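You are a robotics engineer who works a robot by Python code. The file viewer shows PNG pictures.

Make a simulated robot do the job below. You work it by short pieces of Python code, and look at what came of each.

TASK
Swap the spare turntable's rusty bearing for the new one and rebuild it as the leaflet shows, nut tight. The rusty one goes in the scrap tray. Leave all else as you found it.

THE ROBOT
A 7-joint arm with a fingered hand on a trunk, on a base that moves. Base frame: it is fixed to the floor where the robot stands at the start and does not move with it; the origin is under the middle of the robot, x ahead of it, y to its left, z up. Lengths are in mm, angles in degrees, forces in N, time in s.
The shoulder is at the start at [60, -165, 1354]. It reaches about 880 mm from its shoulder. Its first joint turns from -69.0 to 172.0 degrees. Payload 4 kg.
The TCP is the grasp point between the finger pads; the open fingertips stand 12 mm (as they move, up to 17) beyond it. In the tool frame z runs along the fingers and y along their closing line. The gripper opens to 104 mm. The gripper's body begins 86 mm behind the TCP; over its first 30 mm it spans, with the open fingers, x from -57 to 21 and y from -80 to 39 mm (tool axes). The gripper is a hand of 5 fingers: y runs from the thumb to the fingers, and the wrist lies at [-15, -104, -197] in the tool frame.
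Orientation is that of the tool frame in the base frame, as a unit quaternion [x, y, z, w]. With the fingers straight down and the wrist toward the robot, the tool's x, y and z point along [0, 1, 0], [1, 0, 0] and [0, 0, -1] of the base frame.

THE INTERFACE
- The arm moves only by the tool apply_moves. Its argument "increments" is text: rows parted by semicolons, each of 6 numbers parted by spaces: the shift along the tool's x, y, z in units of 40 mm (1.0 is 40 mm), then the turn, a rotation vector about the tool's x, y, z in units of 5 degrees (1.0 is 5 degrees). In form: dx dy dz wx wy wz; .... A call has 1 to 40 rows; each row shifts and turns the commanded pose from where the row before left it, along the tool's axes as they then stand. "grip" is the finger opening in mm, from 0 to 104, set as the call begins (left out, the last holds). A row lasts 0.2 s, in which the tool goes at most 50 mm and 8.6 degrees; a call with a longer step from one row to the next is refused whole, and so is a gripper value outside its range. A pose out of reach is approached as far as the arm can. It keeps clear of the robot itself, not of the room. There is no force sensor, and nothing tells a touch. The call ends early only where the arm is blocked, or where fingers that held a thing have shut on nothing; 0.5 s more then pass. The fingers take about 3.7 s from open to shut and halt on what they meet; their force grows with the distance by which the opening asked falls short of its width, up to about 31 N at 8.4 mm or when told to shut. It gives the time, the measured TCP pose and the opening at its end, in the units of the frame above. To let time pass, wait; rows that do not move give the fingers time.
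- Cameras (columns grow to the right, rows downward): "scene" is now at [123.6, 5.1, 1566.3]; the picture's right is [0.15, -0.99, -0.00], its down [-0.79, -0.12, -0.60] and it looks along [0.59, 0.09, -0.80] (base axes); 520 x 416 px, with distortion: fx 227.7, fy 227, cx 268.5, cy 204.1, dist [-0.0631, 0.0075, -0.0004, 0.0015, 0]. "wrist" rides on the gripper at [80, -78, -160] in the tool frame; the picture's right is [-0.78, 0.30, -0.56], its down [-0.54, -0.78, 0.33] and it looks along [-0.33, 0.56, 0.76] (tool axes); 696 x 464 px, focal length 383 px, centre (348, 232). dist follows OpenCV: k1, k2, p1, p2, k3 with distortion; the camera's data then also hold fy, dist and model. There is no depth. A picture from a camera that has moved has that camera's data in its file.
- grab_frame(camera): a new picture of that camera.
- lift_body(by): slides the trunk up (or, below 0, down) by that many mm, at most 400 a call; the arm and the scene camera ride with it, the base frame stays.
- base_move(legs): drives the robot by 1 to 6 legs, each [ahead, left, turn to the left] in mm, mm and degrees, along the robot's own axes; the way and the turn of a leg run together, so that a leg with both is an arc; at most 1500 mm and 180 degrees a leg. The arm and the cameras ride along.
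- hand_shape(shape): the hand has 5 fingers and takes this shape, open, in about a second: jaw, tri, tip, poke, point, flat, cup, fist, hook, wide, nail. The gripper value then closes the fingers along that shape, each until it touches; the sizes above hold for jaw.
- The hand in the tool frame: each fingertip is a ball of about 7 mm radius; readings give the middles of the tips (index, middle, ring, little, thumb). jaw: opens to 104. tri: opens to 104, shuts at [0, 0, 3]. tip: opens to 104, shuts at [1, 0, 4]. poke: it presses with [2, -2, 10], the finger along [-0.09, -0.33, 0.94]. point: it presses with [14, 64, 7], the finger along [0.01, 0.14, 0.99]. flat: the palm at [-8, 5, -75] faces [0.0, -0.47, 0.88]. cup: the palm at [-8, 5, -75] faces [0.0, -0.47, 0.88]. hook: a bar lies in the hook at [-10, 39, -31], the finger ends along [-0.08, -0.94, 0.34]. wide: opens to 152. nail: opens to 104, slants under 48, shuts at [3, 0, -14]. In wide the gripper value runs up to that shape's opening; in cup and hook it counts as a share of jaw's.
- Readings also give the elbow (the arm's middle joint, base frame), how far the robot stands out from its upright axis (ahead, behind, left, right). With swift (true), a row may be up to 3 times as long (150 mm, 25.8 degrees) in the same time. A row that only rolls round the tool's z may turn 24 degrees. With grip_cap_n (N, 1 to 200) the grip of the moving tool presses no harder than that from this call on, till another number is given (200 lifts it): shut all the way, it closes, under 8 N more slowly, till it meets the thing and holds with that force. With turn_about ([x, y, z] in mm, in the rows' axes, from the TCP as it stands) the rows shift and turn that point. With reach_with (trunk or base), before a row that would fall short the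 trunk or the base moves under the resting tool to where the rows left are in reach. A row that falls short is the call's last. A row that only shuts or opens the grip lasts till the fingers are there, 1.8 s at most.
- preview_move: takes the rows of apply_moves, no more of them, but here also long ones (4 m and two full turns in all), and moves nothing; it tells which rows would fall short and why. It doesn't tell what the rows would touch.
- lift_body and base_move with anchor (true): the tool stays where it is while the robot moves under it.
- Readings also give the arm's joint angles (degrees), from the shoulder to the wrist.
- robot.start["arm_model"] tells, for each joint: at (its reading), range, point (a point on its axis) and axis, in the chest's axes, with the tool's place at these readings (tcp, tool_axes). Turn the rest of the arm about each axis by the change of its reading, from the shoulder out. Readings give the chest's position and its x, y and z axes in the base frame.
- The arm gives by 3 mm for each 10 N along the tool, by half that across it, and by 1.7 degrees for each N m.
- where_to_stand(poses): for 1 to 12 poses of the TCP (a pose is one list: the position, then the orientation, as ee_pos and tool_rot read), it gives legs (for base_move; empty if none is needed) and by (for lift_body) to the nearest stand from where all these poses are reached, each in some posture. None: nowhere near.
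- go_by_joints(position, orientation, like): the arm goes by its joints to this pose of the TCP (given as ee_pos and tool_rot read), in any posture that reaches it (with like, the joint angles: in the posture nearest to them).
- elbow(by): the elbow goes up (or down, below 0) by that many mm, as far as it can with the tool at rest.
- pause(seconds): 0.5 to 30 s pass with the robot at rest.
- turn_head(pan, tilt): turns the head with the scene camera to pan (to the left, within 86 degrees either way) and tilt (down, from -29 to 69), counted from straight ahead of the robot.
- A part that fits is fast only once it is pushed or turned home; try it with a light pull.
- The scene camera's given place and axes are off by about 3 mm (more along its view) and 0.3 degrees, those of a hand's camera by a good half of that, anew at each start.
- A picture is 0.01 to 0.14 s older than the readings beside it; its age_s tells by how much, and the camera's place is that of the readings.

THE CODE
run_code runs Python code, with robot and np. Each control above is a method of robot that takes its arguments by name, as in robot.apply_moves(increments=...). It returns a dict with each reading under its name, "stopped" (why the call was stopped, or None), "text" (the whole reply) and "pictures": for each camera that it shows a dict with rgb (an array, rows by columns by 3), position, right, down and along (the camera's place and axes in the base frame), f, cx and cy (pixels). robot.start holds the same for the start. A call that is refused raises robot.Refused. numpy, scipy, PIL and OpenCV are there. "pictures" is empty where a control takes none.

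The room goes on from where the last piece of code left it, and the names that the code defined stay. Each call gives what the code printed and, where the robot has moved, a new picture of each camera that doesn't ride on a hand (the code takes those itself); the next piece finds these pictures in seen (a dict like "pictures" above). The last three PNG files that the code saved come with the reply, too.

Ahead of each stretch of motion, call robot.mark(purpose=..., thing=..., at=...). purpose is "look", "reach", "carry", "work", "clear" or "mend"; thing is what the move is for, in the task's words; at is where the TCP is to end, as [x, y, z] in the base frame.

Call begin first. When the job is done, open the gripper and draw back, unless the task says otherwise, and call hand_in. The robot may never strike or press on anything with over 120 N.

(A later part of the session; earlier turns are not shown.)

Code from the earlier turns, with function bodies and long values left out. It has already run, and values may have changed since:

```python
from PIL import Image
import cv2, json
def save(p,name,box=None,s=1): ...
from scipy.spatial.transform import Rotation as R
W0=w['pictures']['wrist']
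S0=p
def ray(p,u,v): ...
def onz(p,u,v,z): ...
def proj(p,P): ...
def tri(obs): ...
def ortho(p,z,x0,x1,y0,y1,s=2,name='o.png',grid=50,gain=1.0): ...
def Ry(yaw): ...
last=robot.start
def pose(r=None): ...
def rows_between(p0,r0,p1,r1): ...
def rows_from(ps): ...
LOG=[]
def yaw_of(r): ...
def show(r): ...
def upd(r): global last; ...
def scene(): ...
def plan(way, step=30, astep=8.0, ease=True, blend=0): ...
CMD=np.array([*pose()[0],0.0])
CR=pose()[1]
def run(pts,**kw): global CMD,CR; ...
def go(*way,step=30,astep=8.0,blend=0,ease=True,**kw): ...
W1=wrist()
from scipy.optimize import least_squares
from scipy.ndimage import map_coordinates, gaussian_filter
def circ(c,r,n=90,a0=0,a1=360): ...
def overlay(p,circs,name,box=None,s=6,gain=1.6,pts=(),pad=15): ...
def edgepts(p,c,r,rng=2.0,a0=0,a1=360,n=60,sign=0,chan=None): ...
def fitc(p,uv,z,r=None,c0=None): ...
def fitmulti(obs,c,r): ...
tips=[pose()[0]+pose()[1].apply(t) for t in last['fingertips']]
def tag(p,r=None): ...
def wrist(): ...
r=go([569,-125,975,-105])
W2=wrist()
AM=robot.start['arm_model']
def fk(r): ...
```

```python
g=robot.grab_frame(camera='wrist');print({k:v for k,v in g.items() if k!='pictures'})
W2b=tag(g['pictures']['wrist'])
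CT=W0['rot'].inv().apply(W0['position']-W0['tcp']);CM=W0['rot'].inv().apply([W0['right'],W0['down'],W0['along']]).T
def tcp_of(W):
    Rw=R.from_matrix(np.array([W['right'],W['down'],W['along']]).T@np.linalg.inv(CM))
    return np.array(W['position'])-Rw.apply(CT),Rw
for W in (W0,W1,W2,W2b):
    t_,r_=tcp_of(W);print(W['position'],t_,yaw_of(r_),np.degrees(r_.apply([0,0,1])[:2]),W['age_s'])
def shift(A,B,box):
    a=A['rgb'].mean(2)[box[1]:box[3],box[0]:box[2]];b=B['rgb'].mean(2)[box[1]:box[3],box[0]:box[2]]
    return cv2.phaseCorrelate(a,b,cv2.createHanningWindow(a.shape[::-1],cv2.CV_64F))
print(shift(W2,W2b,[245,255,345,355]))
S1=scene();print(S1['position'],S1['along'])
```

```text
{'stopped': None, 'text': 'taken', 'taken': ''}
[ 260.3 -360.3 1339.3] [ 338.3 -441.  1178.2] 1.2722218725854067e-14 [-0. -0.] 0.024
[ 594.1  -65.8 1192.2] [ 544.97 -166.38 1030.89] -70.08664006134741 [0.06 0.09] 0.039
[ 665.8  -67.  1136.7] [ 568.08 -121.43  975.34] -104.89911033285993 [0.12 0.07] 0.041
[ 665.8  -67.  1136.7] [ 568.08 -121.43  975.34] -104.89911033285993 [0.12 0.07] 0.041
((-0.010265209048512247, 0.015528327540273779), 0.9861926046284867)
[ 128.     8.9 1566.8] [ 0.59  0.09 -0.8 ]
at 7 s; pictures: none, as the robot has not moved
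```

```python
yel=lambda im: im[...,0]-im[...,2]
def refine(W,c,r,rng=2.0,a0=0,a1=360,sign=0,chan=None,fixr=False,it=2):
    c=list(c)
    for k in range(it):
        uv=edgepts(W,c,r,rng if k==0 else min(rng,1.2),a0,a1,72,sign,chan)
        x,e=fitc(W,uv,c[2],r if fixr else None,c);c=[x[0],x[1],c[2]];r=x[2]
    return np.array([*c,r]),e,uv
res={}
for nm,W,c in (('W0',W0,[568.2,-124.4]),('W1',W1,[570.1,-125.6]),('W2',W2,[568.1,-127.6])):
    a=refine(W,[*c,942],5.5,sign=1)
    b=refine(W,[*c,942],17.7,1.0,sign=-1,chan=yel)
    h=refine(W,[*c,930],25,2.5,sign=-1)
    pl=refine(W,[*c,916],72,4,sign=1)
    res[nm]=(a,b,h,pl)
    print(nm,[(x[0],round(x[1],2)) for x in res[nm]])
    overlay(W,[x[0] for x in res[nm]],nm+'.png',s=4)
```

```text
W0 [(array([ 568.5 , -124.26,  942.  ,    5.31]), np.float64(0.12)), (array([ 567.97, -123.99,  942.  ,   18.29]), np.float64(0.17)), (array([ 568.67, -124.29,  930.  ,   25.31]), np.float64(0.13)), (array([ 569.43, -123.03,  916.  ,   73.77]), np.float64(0.07))]
W1 [(array([ 570.07, -125.5 ,  942.  ,    5.48]), np.float64(0.06)), (array([ 570.08, -125.56,  942.  ,   17.8 ]), np.float64(0.05)), (array([ 569.93, -126.05,  930.  ,   25.33]), np.float64(0.05)), (array([ 569.71, -126.3 ,  916.  ,   74.07]), np.float64(0.04))]
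W2 [(array([ 568.12, -127.34,  942.  ,    5.37]), np.float64(0.07)), (array([ 568.25, -127.43,  942.  ,   17.89]), np.float64(0.14)), (array([ 567.66, -127.83,  930.  ,   25.46]), np.float64(0.07)), (array([ 567.06, -128.02,  916.  ,   74.48]), np.float64(0.07))]
at 7 s; pictures: W0.png, W1.png, W2.png
```

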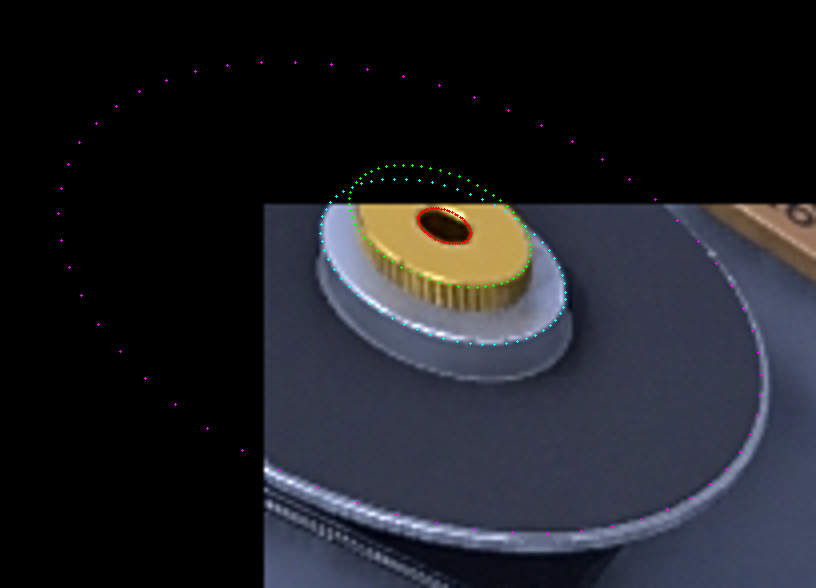

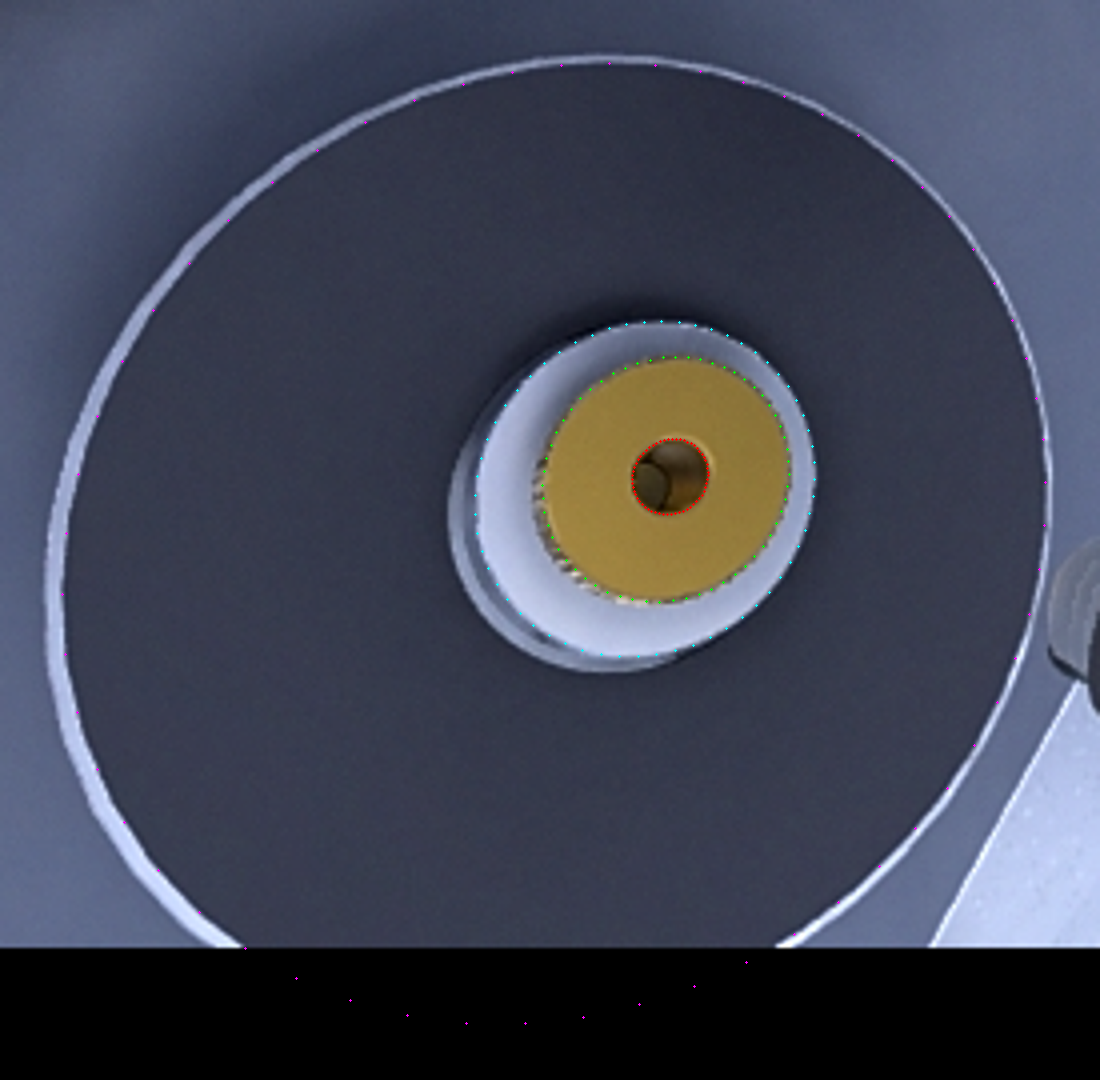

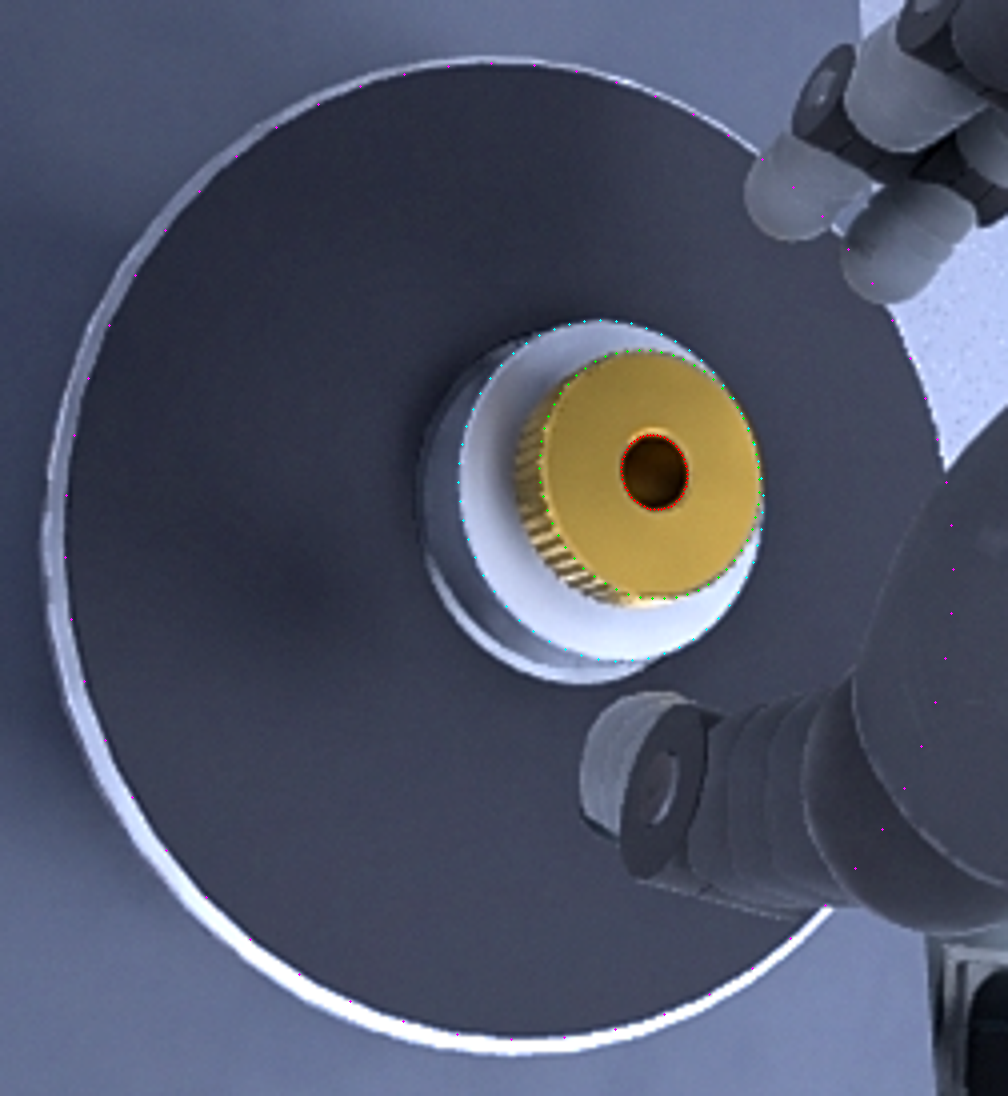

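```python
def corr(W,m,e=None):
    # m: mount correction in tool frame (dx,dy,dz mm, rx,ry,rz deg); e: pose correction in base (mm, deg about TCP)
    t_,r_=tcp_of(W)
    if e is not None:
        t_=t_+e[:3];r_=R.from_rotvec(np.radians(e[3:]))*r_
    M=r_.as_matrix()@R.from_rotvec(np.radians(m[3:6])).as_matrix()@CM
    V=dict(W);V['position']=t_+r_.apply(CT+m[:3]);V['right'],V['down'],V['along']=M.T;V['t']=t_;V['r']=r_
    return V
def onzv(V,uv,z):
    D=np.array(V['along'])+np.outer((uv[:,0]-V['cx'])/V['f'],V['right'])+np.outer((uv[:,1]-V['cy'])/V['f'],V['down'])
    return V['position']+D*((z-V['position'][2])/D[:,2])[:,None]
VIEWS={'W0':W0,'W1':W1,'W2':W2}
COBS=[]  # (view, circle name, uv)
def addc(nm,cn,fit,tol=.35):
    c,e,uv=fit;W=VIEWS[nm]
    P=onzv(W if not 'use' in W else W['use'],uv,c[2]);k=np.abs(np.linalg.norm(P[:,:2]-c[:2],axis=1)-c[3])<tol
    COBS.append((nm,cn,uv[k]))
for nm in res:
    for cn,f in zip(('hole','nut','hub','mat'),res[nm]):
        if nm=='W0' and cn=='nut': continue
        addc(nm,cn,f)
POBS=[('W0','newb',424/1.5-.17,281/1.5-.17),('W1','newb',359.8,146.3),('W2','newb',282.8,18),('W0','leaf',358/1.5,174/1.5),('W1','leaf',258.2,139.8),('W2','leaf',180,62)]
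CI={'hole':(942,5.4),'nut':(942,17.8),'hub':(930,25.3),'mat':(916,74)}
PI={'newb':[607,-441,864],'leaf':[678,-331,852]}
def ba(verbose=True):
    vn=list(VIEWS);cn=sorted({c for _,c,_ in COBS});pn=list(PI)
    x0=np.r_[np.zeros(6),np.zeros(6*len(vn)),569,-125,np.ravel([CI[c] for c in cn]),np.ravel([PI[k] for k in pn])]
    def un(x):
        m=x[:6];E=x[6:6+6*len(vn)].reshape(-1,6);o=6+6*len(vn);ax=x[o:o+2];C=x[o+2:o+2+2*len(cn)].reshape(-1,2);P=x[o+2+2*len(cn):].reshape(-1,3);return m,E,ax,C,P
    def f(x):
        m,E,ax,C,P=un(x);V={n:corr(VIEWS[n],m,E[i]) for i,n in enumerate(vn)}
        out=[m[:3]/1.8,m[3:]/.18,(E[:,:3]/.6).ravel(),(E[:,3:]/.1).ravel()]
        for n,c,uv in COBS:
            z,rr=C[cn.index(c)];Q=onzv(V[n],uv,z);out.append((np.linalg.norm(Q[:,:2]-ax,axis=1)-rr)/.6)
        for n,k,u,v in POBS: out.append((proj(V[n],P[pn.index(k)])[0]-[u,v])/.7)
        return np.concatenate(out)
    s=least_squares(f,x0);m,E,ax,C,P=un(s.x);sd=np.sqrt(np.diag(np.linalg.pinv(s.jac.T@s.jac)));sm,sE,sax,sC,sP=un(sd)
    if verbose:
        print('cost',s.cost,'mount',m,sm);print('axis',ax,sax)
        for i,c in enumerate(cn): print(c,C[i],sC[i])
        for i,c in enumerate(pn): print(c,P[i],sP[i])
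        for i,c in enumerate(vn): print(c,E[i])
    return m,ax,dict(zip(cn,C)),dict(zip(pn,P)),dict(zip(vn,E))
MNT,AX,CC,PP,EE=ba()
```

```text
cost 32.2636621706197 mount [-2.31 -0.17 -0.    0.11  0.18  0.04] [1.01 1.28 1.8  0.1  0.1  0.15]
axis [ 567.78 -125.64] [0.87 1.04]
hole [942.92   5.34] [2.1  0.05]
hub [931.5  25.2] [2.12 0.11]
mat [918.71  73.22] [2.14 0.3 ]
nut [942.53  17.76] [2.1  0.09]
newb [ 605.73 -441.73  863.9 ] [0.96 1.21 2.51]
leaf [ 678.25 -331.5   852.63] [0.91 1.07 2.52]
W0 [ 0.19  0.15  0.26  0.   -0.07  0.  ]
W1 [-0.65 -0.47 -0.01  0.08  0.   -0.  ]
W2 [ 0.46  0.32 -0.25  0.01 -0.05 -0.  ]
at 7 s; pictures: none, as the robot has not moved
```

```python
CMD[:3]+=[-0.5,3.2,0.3]
def grip(g,n=1,**kw):
    r=robot.apply_moves(increments='; '.join(['0 0 0 0 0 0']*n),grip=g,**kw);upd(r);print('   cmd',CMD,'err',pose()[0]-CMD[:3]);return r
go([567.8,-125.6,943.5,-110],step=14,grip=54)
W3=wrist()
r=grip(20);print(r['text'])
W4=wrist()
def pair(Ws,name,box=(250,190,450,420),s=3.5,gain=1.6):
    ims=[np.array(Image.fromarray(np.clip(W['rgb']*float(gain),0,255).astype(np.uint8)).crop(box).resize((int((box[2]-box[0])*s),int((box[3]-box[1])*s)),Image.BICUBIC)) for W in Ws]
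    Image.fromarray(np.hstack(ims)).save(name)
pair([W3,W4],'a.png')
```

```text
t 8.0 pos [ 567.8 -125.3  945.1] yaw -109.9 tilt [-0.23  0.04] open 53.3 stopped None
   tips [[9.5, 33.6, 4.1], [-8.6, 34.2, 4.4], [-24.9, -7.8, -55.3], [-35.4, -7.6, -62.5], [-0.8, -34.8, 3.1]] q [64.1, 15.7, -82.0, 62.6, 52.7, -113.3, 155.4]
   cmd [ 567.8 -125.6  943.5 -110. ] err [0.  0.3 1.6]
t 10.0 pos [ 567.7 -125.4  944.7] yaw -109.9 tilt [-0.34  0.06] open 25.4 stopped None
   tips [[9.0, 20.9, 5.0], [-8.9, 21.4, 4.6], [-25.0, -6.5, -64.5], [-36.6, -5.8, -70.6], [0.7, -22.3, 3.1]] q [64.0, 15.8, -82.0, 62.7, 52.7, -113.4, 155.5]
   cmd [ 567.8 -125.6  943.5 -110. ] err [-0.1  0.2  1.2]
time_s: 10.0
ee_pos: [567.7, -125.4, 944.7]
tool_rot: [0.985, -0.173, -0.003, 0.0]
opening: 25.4
shape: tri
fingertips: [[9.0, 20.9, 5.0], [-8.9, 21.4, 4.6], [-25.0, -6.5, -64.5], [-36.6, -5.8, -70.6], [0.7, -22.3, 3.1]]
joint angles: [64.0, 15.8, -82.0, 62.7, 52.7, -113.4, 155.5]
elbow: [359.7, -239.6, 1213.1]
joints allow a turn about the tool's z of: [20.0, -150.0]
trunk travel left (down, up): [-849.0, 61.0]
robot x, y, heading: [1.7, -0.2, -0.1]
stands out: [649.0, 240.0, 240.0, 314.0]
chest position: [4.6, -2.0, 1355.7]
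chest axes: [[1.0, 0.0001, -0.0035], [-0.0001, 1.0, 0.0013], [0.0035, -0.0013, 1.0]]
head pan, tilt: [8.7, 53.3]
at 10 s; pictures: scene, a.png
```

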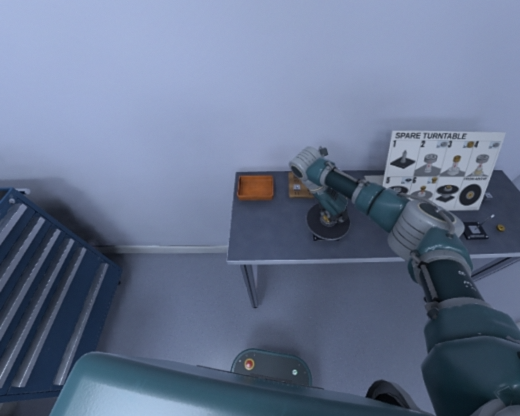

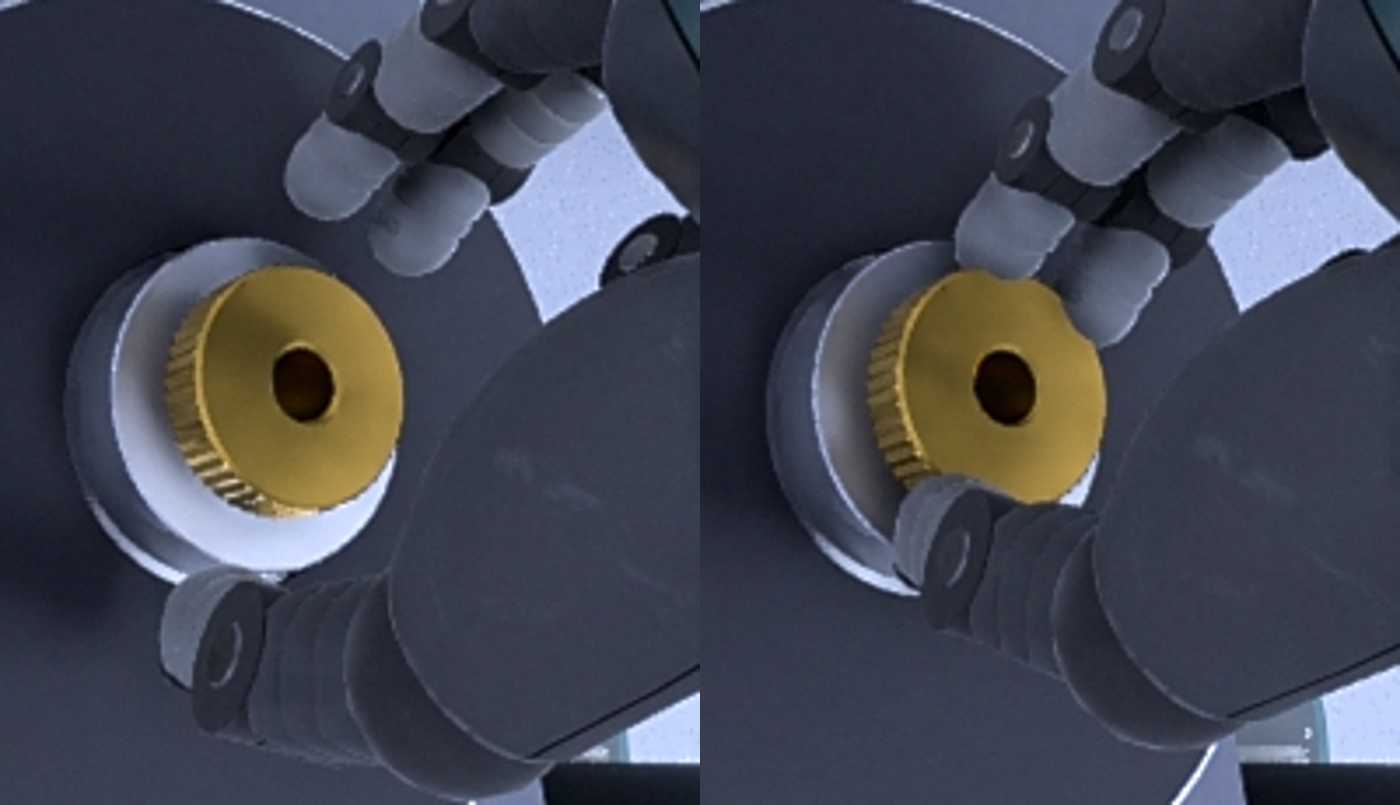

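```python
robot.mark(purpose='work',thing='nut (unscrew)',at=[567.8,-125.6,944])
r=go([*CMD[:3],-50],astep=10)
W5=wrist();save(W5,'w.png',None,2)
pair([W4,W5],'a.png')
S=scene();save(S,'s.png',(290,185,370,255),10)
```

```text
t 12.1 pos [ 568.8 -125.8  944.8] yaw -49.8 tilt [-0.04  0.11] open 25.3 stopped None
   tips [[8.9, 18.8, 3.3], [-7.8, 22.1, 4.2], [-24.8, -3.8, -66.1], [-37.1, -5.2, -69.8], [-3.4, -21.8, 2.8]] q [68.9, 30.7, -97.3, 91.7, 37.4, -90.5, 119.9]
   cmd [ 567.8 -125.6  943.5  -50. ] err [ 1.  -0.2  1.3]
at 12 s; pictures: scene, w.png, a.png, s.png
```

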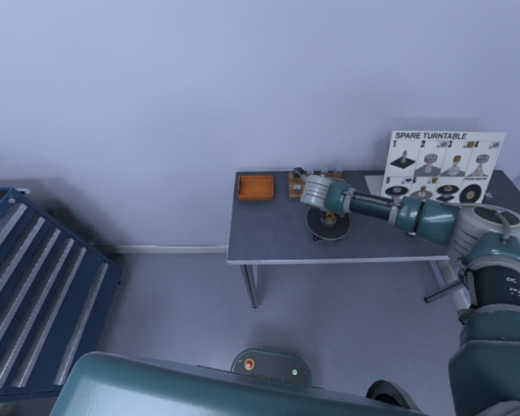

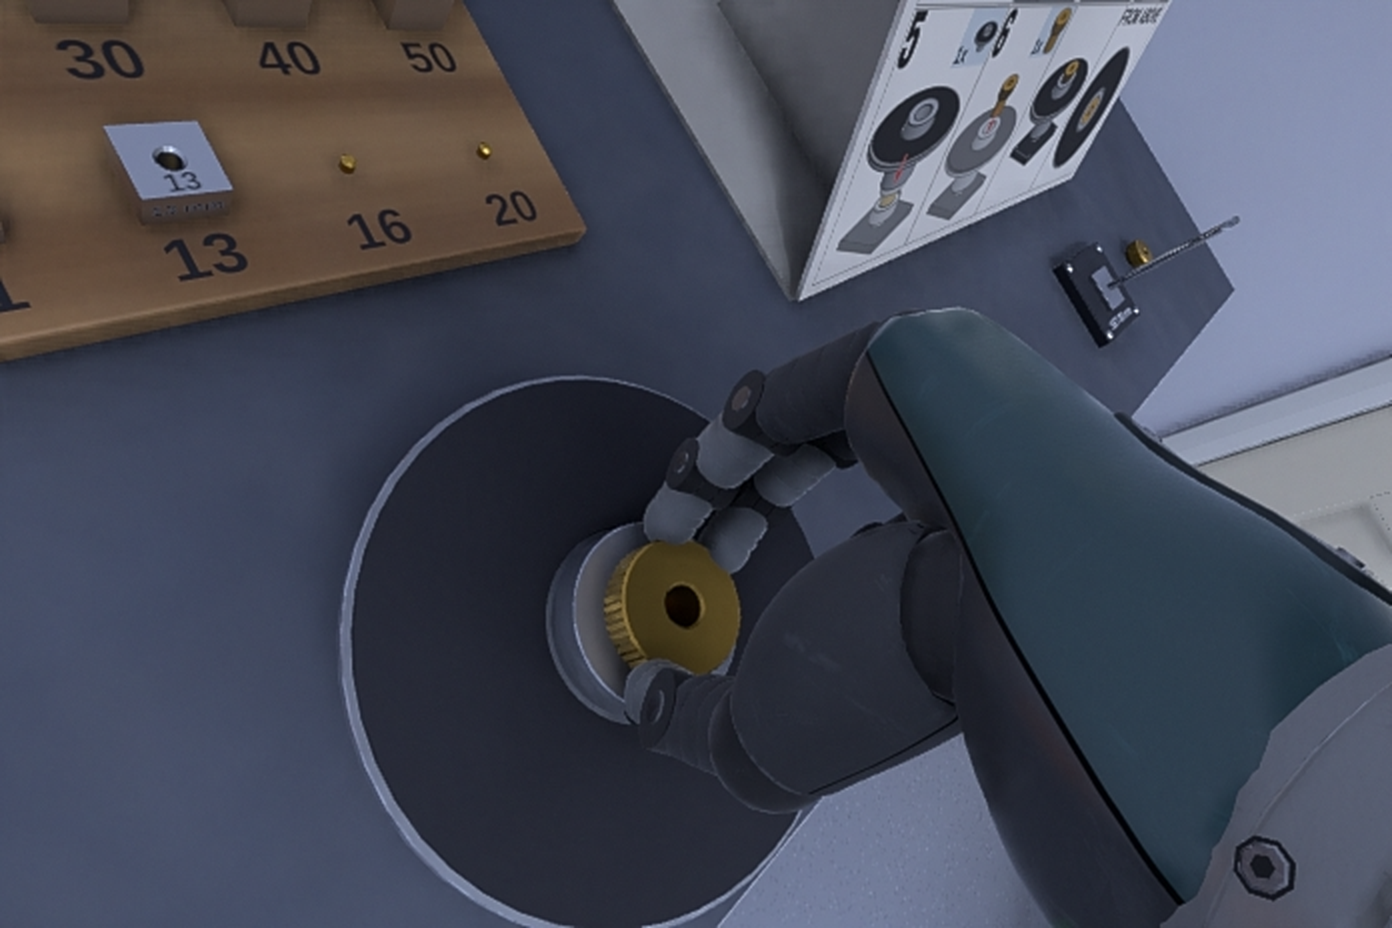

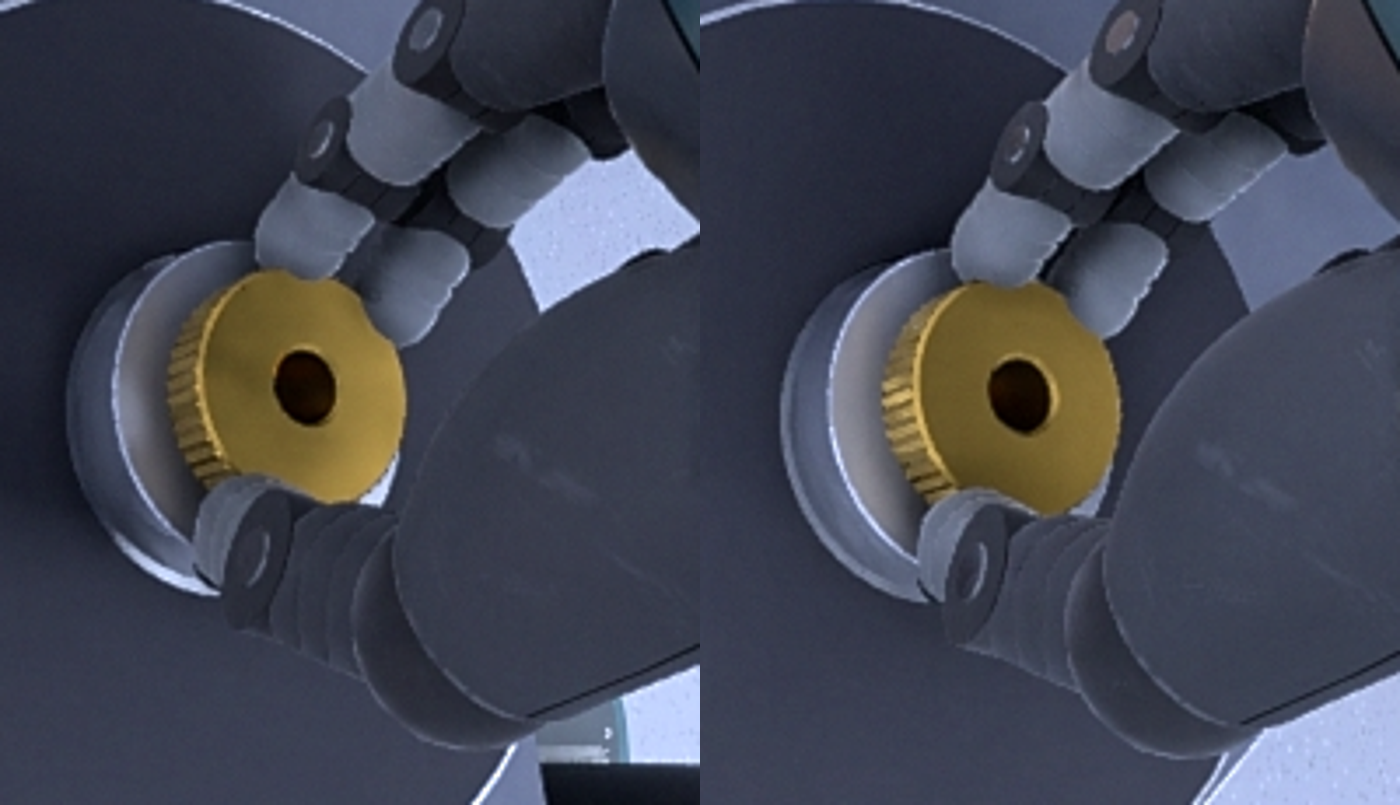

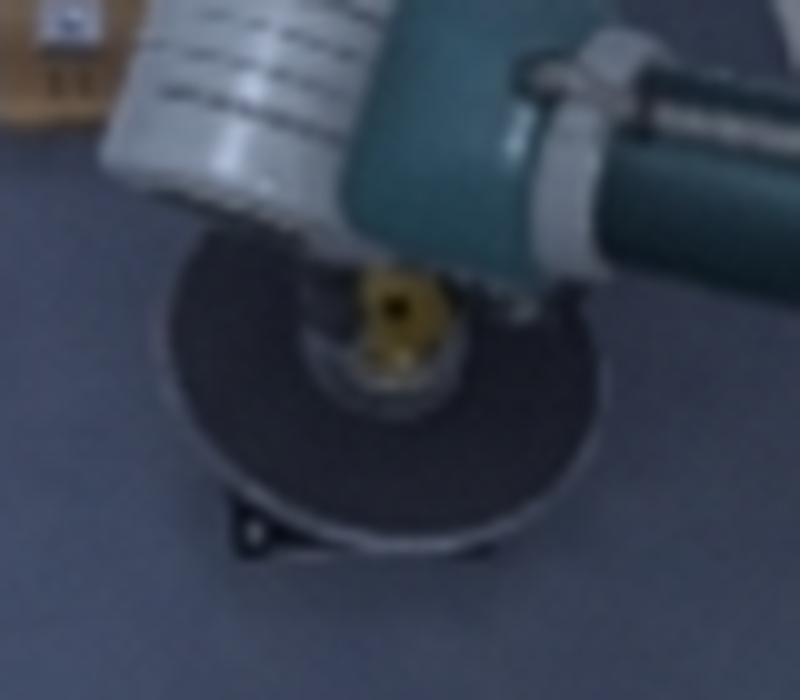

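```python
def meas_tt(W,znut=None,zh=None,zm=None,verbose=True,ax=None):
    V=corr(W,MNT);W['use']=V
    ax=AX if ax is None else ax
    zh=zh or CC['hub'][0];zm=zm or CC['mat'][0];znut=znut or CC['hole'][0]
    pl=refine(V,[*ax,zm],CC['mat'][1],4,sign=1,it=3)
    h=refine(V,[*pl[0][:2],zh],CC['hub'][1],1.2,sign=-1)
    a=refine(V,[*pl[0][:2],znut],5.4,2.5,sign=1,it=3)
    b=refine(V,[*a[0][:2],znut-.4],17.76,0.8,sign=-1,chan=yel)
    d=a[0][:3]-V['position'];e=pl[0][:2]-V['position'][:2];k=(e@d[:2])/(d[:2]@d[:2]);top=V['position']+k*d
    if verbose:
        print([(x[0],round(float(x[1]),2)) for x in (a,b,h,pl)])
        print('  nut top by axis',top,'in tool',V['r'].inv().apply(top-V['t']),'tcp',V['t'])
    return a,b,h,pl
for nm,W in (('W3',W3),('W4',W4),('W5',W5)):
    VIEWS[nm]=W;f=meas_tt(W)
    for cn,x in zip(('hole','nut','hub','mat'),f):
        if cn=='nut' and nm!='W3': continue
        if nm=='W5' and cn=='hole': continue
        addc(nm,cn,x)
POBS+=[('W5','leaf',399,150),('W5','pin20',242.2,75.2),('W1','pin20',61.3,128.3),('W0','pin20',885/5-.4,74/5-.4)]
PI['pin20']=[760,-180,865]
MNT,AX,CC,PP,EE=ba()
for W in (W3,W4,W5): meas_tt(W)
```

```text
[(array([ 567.49, -127.06,  942.92,    5.35]), 0.09), (array([ 567.36, -127.35,  942.52,   18.  ]), 0.15), (array([ 567.33, -127.39,  931.5 ,   25.3 ]), 0.07), (array([ 567.15, -127.25,  918.71,   73.8 ]), 0.06)]
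  nut top by axis [ 567.14 -127.23  942.36] in tool [-0.11  1.55  3.16] tcp [ 567.79 -125.81  945.51]
[(array([ 567.3 , -126.82,  942.92,    5.34]), 0.07), (array([ 567.26, -127.08,  942.52,   18.06]), 0.16), (array([ 567.2 , -127.01,  931.5 ,   25.41]), 0.08), (array([ 567.03, -126.98,  918.71,   73.8 ]), 0.06)]
  nut top by axis [ 567.02 -126.95  942.47] in tool [-0.36  1.15  2.63] tcp [ 567.76 -126.    945.1 ]
[(array([ 568.55, -127.21,  942.92,    5.31]), 0.06), (array([ 568.63, -127.48,  942.52,   17.98]), 0.12), (array([ 568.65, -127.39,  931.5 ,   25.34]), 0.07), (array([ 568.54, -127.45,  918.71,   73.52]), 0.06)]
  nut top by axis [ 568.52 -127.45  942.57] in tool [-2.41  0.63  1.44] tcp [ 569.96 -125.41  944.02]
cost 54.00560610623212 mount [-2.29 -0.    0.    0.11  0.22  0.13] [0.7  0.78 1.8  0.08 0.08 0.13]
axis [ 568.13 -126.35] [0.56 0.59]
hole [943.63   5.31] [1.91 0.04]
hub [932.41  25.15] [1.91 0.08]
mat [919.77  73.09] [1.92 0.2 ]
nut [943.38  17.77] [1.91 0.07]
newb [ 605.45 -441.9   865.22] [0.89 1.15 2.26]
leaf [ 677.88 -331.99  854.27] [0.75 0.96 2.21]
pin20 [ 758.37 -179.35  866.34] [1.04 0.83 2.27]
W0 [ 0.37  0.26  0.2  -0.03 -0.1  -0.01]
W1 [-0.47 -1.11  0.51  0.04  0.02 -0.01]
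W2 [ 0.66 -0.37  0.3  -0.03 -0.01 -0.02]
W3 [-0.05  0.59 -0.44  0.02 -0.06  0.  ]
W4 [ 0.05  0.22 -0.55  0.04 -0.05  0.  ]
W5 [-0.57  0.42 -0.02  0.03  0.    0.01]
[(array([ 567.94, -126.92,  943.63,    5.33]), 0.11), (array([ 567.81, -127.19,  943.23,   17.92]), 0.14), (array([ 567.88, -127.2 ,  932.41,   25.17]), 0.06), (array([ 567.76, -127.05,  919.77,   73.35]), 0.06)]
  nut top by axis [ 567.75 -127.01  943.31] in tool [0.38 1.14 2.21] tcp [ 567.79 -125.81  945.51]
[(array([ 567.76, -126.67,  943.63,    5.32]), 0.08), (array([ 567.72, -126.94,  943.23,   17.98]), 0.16), (array([ 567.75, -126.82,  932.41,   25.26]), 0.08), (array([ 567.62, -126.79,  919.77,   73.37]), 0.06)]
  nut top by axis [ 567.6  -126.74  943.37] in tool [0.11 0.75 1.73] tcp [ 567.76 -126.    945.1 ]
[(array([ 568.64, -126.73,  943.63,    5.28]), 0.06), (array([ 568.73, -127.  ,  943.23,   17.9 ]), 0.14), (array([ 568.75, -126.8 ,  932.41,   25.19]), 0.08), (array([ 568.68, -126.8 ,  919.77,   73.07]), 0.06)]
  nut top by axis [ 568.64 -126.8   943.54] in tool [-1.9   0.21  0.48] tcp [ 569.96 -125.41  944.02]
at 12 s; pictures: none, as the robot has not moved
```

```python
def prev(*way,step=30,astep=8.0,blend=0,ease=True):
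    pts=plan([CMD]+list(way),step,astep,ease,blend)[:40]
    ps=[(CMD[:3],CR)]+[(np.array(a[:3],float),Ry(a[3])) for a in pts]
    t=robot.preview_move(increments=rows_from(ps))['text'];print(t.split('\n')[0]);return t
t=prev([567.2,-126.5,943.7,-20],[567.2,-126.5,944.5,130],astep=8.4)
if 'fall short' not in t or 'no row' in t.lower():
    r=go([567.2,-126.5,943.7,-20],[567.2,-126.5,944.5,130],astep=8.4)
    W6=wrist();save(W6,'w.png',None,2);f=meas_tt(W6);pair([W5,W6],'a.png');print(r['text'])
```

```text
every row is in reach
t 17.3 pos [ 567.3 -127.   944.7] yaw 130.0 tilt [-0.25  0.03] open 26.4 stopped None
   tips [[8.0, 20.4, 4.3], [-9.5, 20.5, 3.5], [-24.8, -3.8, -66.1], [-37.1, -5.2, -69.8], [-0.9, -22.0, 2.2]] q [73.3, 25.7, -97.8, 47.6, 124.2, -82.8, -116.0]
   cmd [ 567.2 -126.5  944.5  130. ] err [ 0.1 -0.5  0.2]
[(array([ 568.42, -125.19,  943.63,    5.35]), 0.05), (array([ 568.32, -124.92,  943.23,   17.94]), 0.1), (array([ 568.53, -125.49,  932.41,   25.31]), 0.12), (array([ 568.34, -125.66,  919.77,   73.13]), 0.06)]
  nut top by axis [ 568.38 -125.67  944.31] in tool [-1.32  0.51  0.35] tcp [ 567.7  -126.9   944.66]
time_s: 17.3
ee_pos: [567.3, -127.0, 944.7]
tool_rot: [-0.342, 0.94, 0.001, -0.002]
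opening: 26.4
shape: tri
fingertips: [[8.0, 20.4, 4.3], [-9.5, 20.5, 3.5], [-24.8, -3.8, -66.1], [-37.1, -5.2, -69.8], [-0.9, -22.0, 2.2]]
joint angles: [73.3, 25.7, -97.8, 47.6, 124.2, -82.8, -116.0]
elbow: [360.5, -293.8, 1260.3]
joints allow a turn about the tool's z of: [70.0, -70.0]
trunk travel left (down, up): [-849.0, 61.0]
robot x, y, heading: [1.8, -0.2, -0.1]
stands out: [700.0, 240.0, 240.0, 365.0]
chest position: [5.2, -4.4, 1353.6]
chest axes: [[1.0, -0.0001, -0.0036], [0.0001, 1.0, 0.0022], [0.0036, -0.0022, 1.0]]
head pan, tilt: [8.7, 53.3]
at 17 s; pictures: scene, w.png, a.png
```

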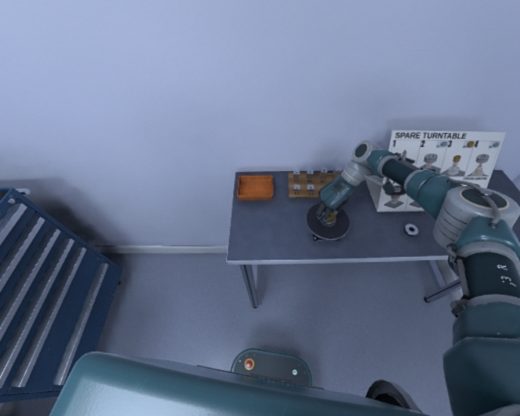

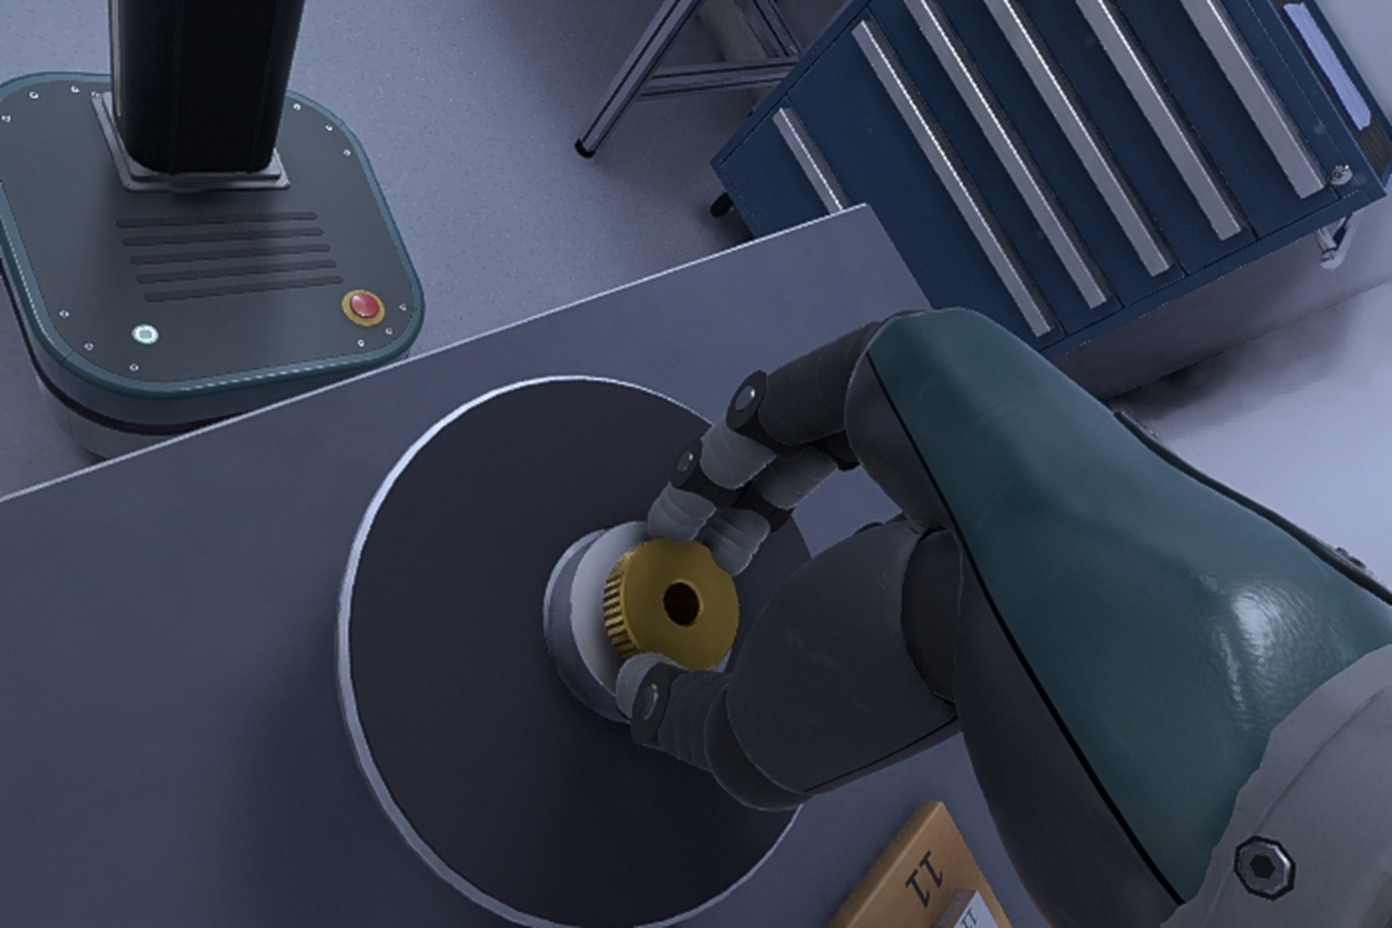

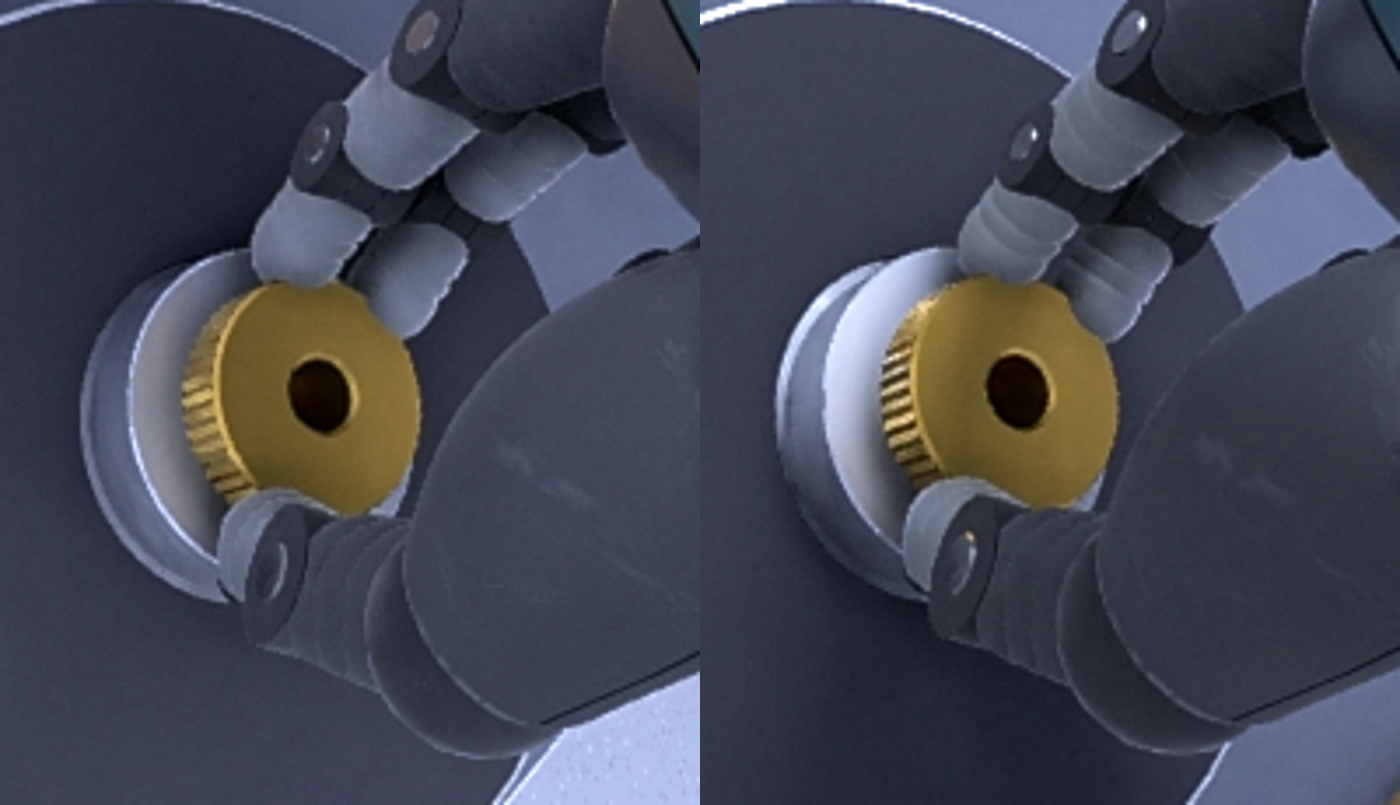

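```python
VIEWS['W6']=W6;addc('W6','hub',f[2]);addc('W6','mat',f[3])
MNT,AX,CC,PP,EE=ba(False);print(MNT,AX,CC)
def hold(n): return [CMD.copy() for _ in range(n)]
def rollback(to,g=46,a=20):
    return run(hold(3)+plan([CMD,[*CMD[:3],to]],astep=a),grip=g)
rollback(-110)
Wa=wrist();fa=meas_tt(Wa)
grip(20)
r=go([*CMD[:3],160],astep=14)
Wb=wrist();fb=meas_tt(Wb);pair([Wa,Wb],'a.png')
```

```text
[-2.05 -0.12  0.01  0.12  0.22  0.16] [ 568.31 -126.17] {'hole': array([943.61,   5.31]), 'hub': array([932.41,  25.16]), 'mat': array([919.73,  73.1 ]), 'nut': array([943.37,  17.77])}
t 22.5 pos [ 566.4 -128.2  944.3] yaw -110.0 tilt [-0.09  0.13] open 46.5 stopped None
   tips [[7.8, 30.3, 4.0], [-9.2, 29.3, 4.3], [-24.9, -7.0, -55.3], [-35.6, -7.4, -61.3], [-0.2, -30.8, 3.2]] q [62.6, 16.1, -79.3, 63.3, 50.2, -114.5, 154.8]
   cmd [ 567.2 -126.5  944.5 -110. ] err [-0.8 -1.7 -0.2]
[(array([ 566.98, -125.95,  943.61,    5.37]), 0.06), (array([ 566.84, -126.21,  943.21,   18.13]), 0.14), (array([ 567.56, -125.85,  932.41,   25.33]), 0.07), (array([ 567.45, -125.79,  919.73,   73.68]), 0.07)]
  nut top by axis [ 567.44 -125.74  944.35] in tool [ 0.13 -2.03  0.95] tcp [ 566.62 -127.61  945.3 ]
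t 23.8 pos [ 567.6 -126.5  943. ] yaw -109.7 tilt [-0.09  0.13] open 25.0 stopped None
   tips [[8.9, 19.8, 3.0], [-9.1, 18.4, 3.7], [-24.3, -6.9, -60.5], [-34.8, -6.7, -67.0], [-0.4, -21.7, 2.5]] q [62.6, 16.1, -79.3, 63.5, 50.1, -114.3, 154.6]
   cmd [ 567.2 -126.5  944.5 -110. ] err [ 0.4  0.  -1.5]
t 28.9 pos [ 568.4 -125.   943.7] yaw 160.4 tilt [-0.2   0.28] open 27.0 stopped None
   tips [[8.9, 20.9, 2.5], [-8.3, 20.9, 2.3], [-24.4, -4.3, -65.2], [-37.9, -5.7, -70.0], [-0.4, -21.7, 2.5]] q [73.2, 14.4, -98.3, 33.2, 114.3, -99.0, -143.0]
   cmd [ 567.2 -126.5  944.5  160. ] err [ 1.2  1.5 -0.8]
[(array([ 569.03, -124.64,  943.61,    5.36]), 0.08), (array([ 568.57, -124.58,  943.21,   18.05]), 0.13), (array([ 569.36, -125.89,  932.41,   25.1 ]), 0.11), (array([ 569.54, -125.87,  919.73,   72.73]), 0.07)]
  nut top by axis [ 569.61 -125.84  945.52] in tool [ 0.76 -0.29 -1.71] tcp [ 569.58 -125.02  943.82]
at 29 s; pictures: scene, a.png
```

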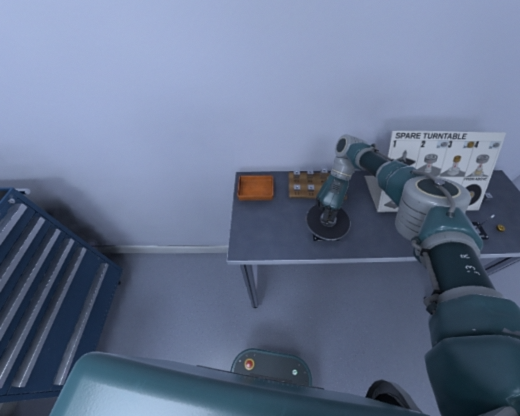

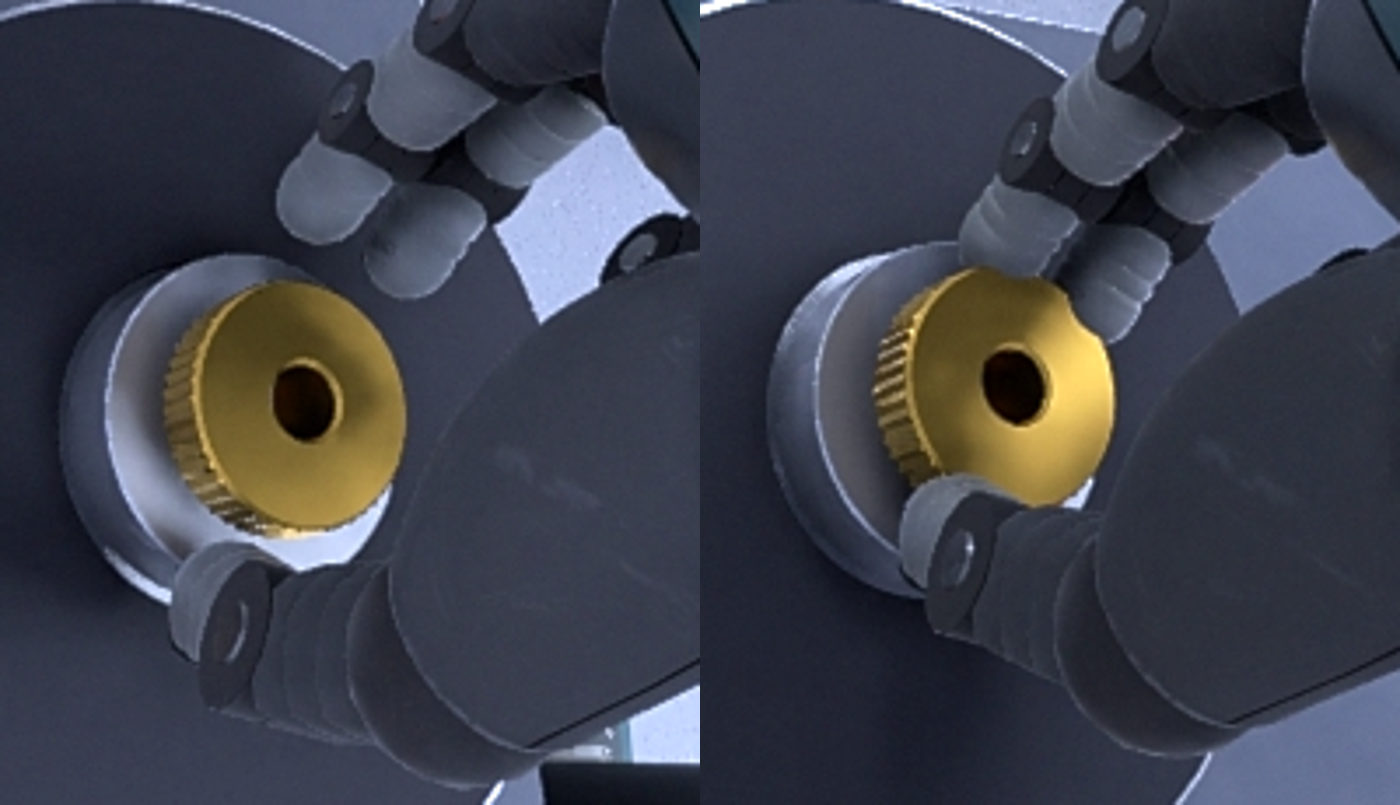

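```python
def rollpts(start,end,a=14,first=None):
    # pure rolls in the middle; shifts only in the slow first and last rows
    start=np.array(start,float);end=np.array(end,float);sg=np.sign(end[3]-start[3]);mid=np.array(end[:3] if first is None else first,float)
    y0=start[3]+sg*7;y1=end[3]-sg*7;n=int(np.ceil(abs(y1-y0)/a))
    return [np.array([*mid,y]) for y in np.linspace(y0,y1,n+1)]+[end]
def rollback(to,xyz=None,g=46,a=20):
    xyz=CMD[:3] if xyz is None else xyz
    return run(hold(3)+rollpts(CMD,[*xyz,to],a),grip=g)
for nm,W,f in (('Wa1',Wa,fa),('Wb1',Wb,fb)):
    VIEWS[nm]=W;addc(nm,'hub',f[2]);addc(nm,'mat',f[3])
rollback(-110,[568.0,-126.0,944.5])
Wa=wrist();fa=meas_tt(Wa,znut=945.5)
grip(20)
r=run(rollpts(CMD,[568,-126.2,948,160],14,first=[568,-126.2,946.3]))
Wb=wrist();fb=meas_tt(Wb,znut=947);pair([Wa,Wb],'a.png')
```

```text
t 34.5 pos [ 567.2 -128.2  944.8] yaw -110.1 tilt [-0.11  0.02] open 46.2 stopped None
   tips [[9.3, 29.9, 3.9], [-8.7, 30.6, 3.8], [-25.3, -8.5, -55.6], [-37.0, -8.0, -61.6], [-0.3, -30.9, 2.8]] q [63.3, 16.1, -80.5, 63.2, 51.4, -114.1, 155.3]
   cmd [ 568.  -126.   944.5 -110. ] err [-0.8 -2.2  0.3]
[(array([ 568.52, -125.35,  945.5 ,    5.26]), 0.06), (array([ 568.31, -125.62,  945.1 ,   17.8 ]), 0.09), (array([ 568.46, -125.52,  932.41,   25.14]), 0.11), (array([ 568.43, -125.44,  919.73,   72.95]), 0.06)]
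  nut top by axis [ 568.41 -125.4   945.32] in tool [ 0.81 -2.17 -1.5 ] tcp [ 566.9  -127.15  943.82]
t 35.8 pos [ 567.6 -126.9  943.1] yaw -109.9 tilt [-0.07  0.25] open 23.4 stopped None
   tips [[8.4, 20.3, 3.6], [-9.7, 20.5, 3.7], [-25.5, -6.7, -59.5], [-36.1, -8.1, -66.2], [0.2, -22.6, 3.0]] q [63.3, 16.0, -80.5, 63.3, 51.3, -114.0, 155.2]
   cmd [ 568.  -126.   944.5 -110. ] err [-0.4 -0.9 -1.4]
t 40.8 pos [ 568.2 -127.   945.8] yaw 160.2 tilt [-0.16  0.03] open 24.8 stopped None
   tips [[10.0, 19.6, 3.1], [-9.2, 19.9, 4.0], [-25.0, -3.8, -66.0], [-37.3, -5.4, -71.0], [0.1, -21.2, 2.9]] q [73.9, 14.7, -100.1, 34.2, 116.0, -98.4, -142.5]
   cmd [ 568.  -126.2  948.   160. ] err [ 0.2 -0.8 -2.2]
[(array([ 569.05, -127.46,  947.  ,    5.27]), 0.06), (array([ 568.68, -127.37,  946.6 ,   17.72]), 0.13), (array([ 568.75, -127.24,  932.41,   25.01]), 0.09), (array([ 568.8 , -127.09,  919.73,   72.55]), 0.06)]
  nut top by axis [ 568.86 -127.06  946.37] in tool [ 0.74 -0.85 -2.22] tcp [ 568.3  -126.07  944.16]
at 41 s; pictures: scene, a.png
```

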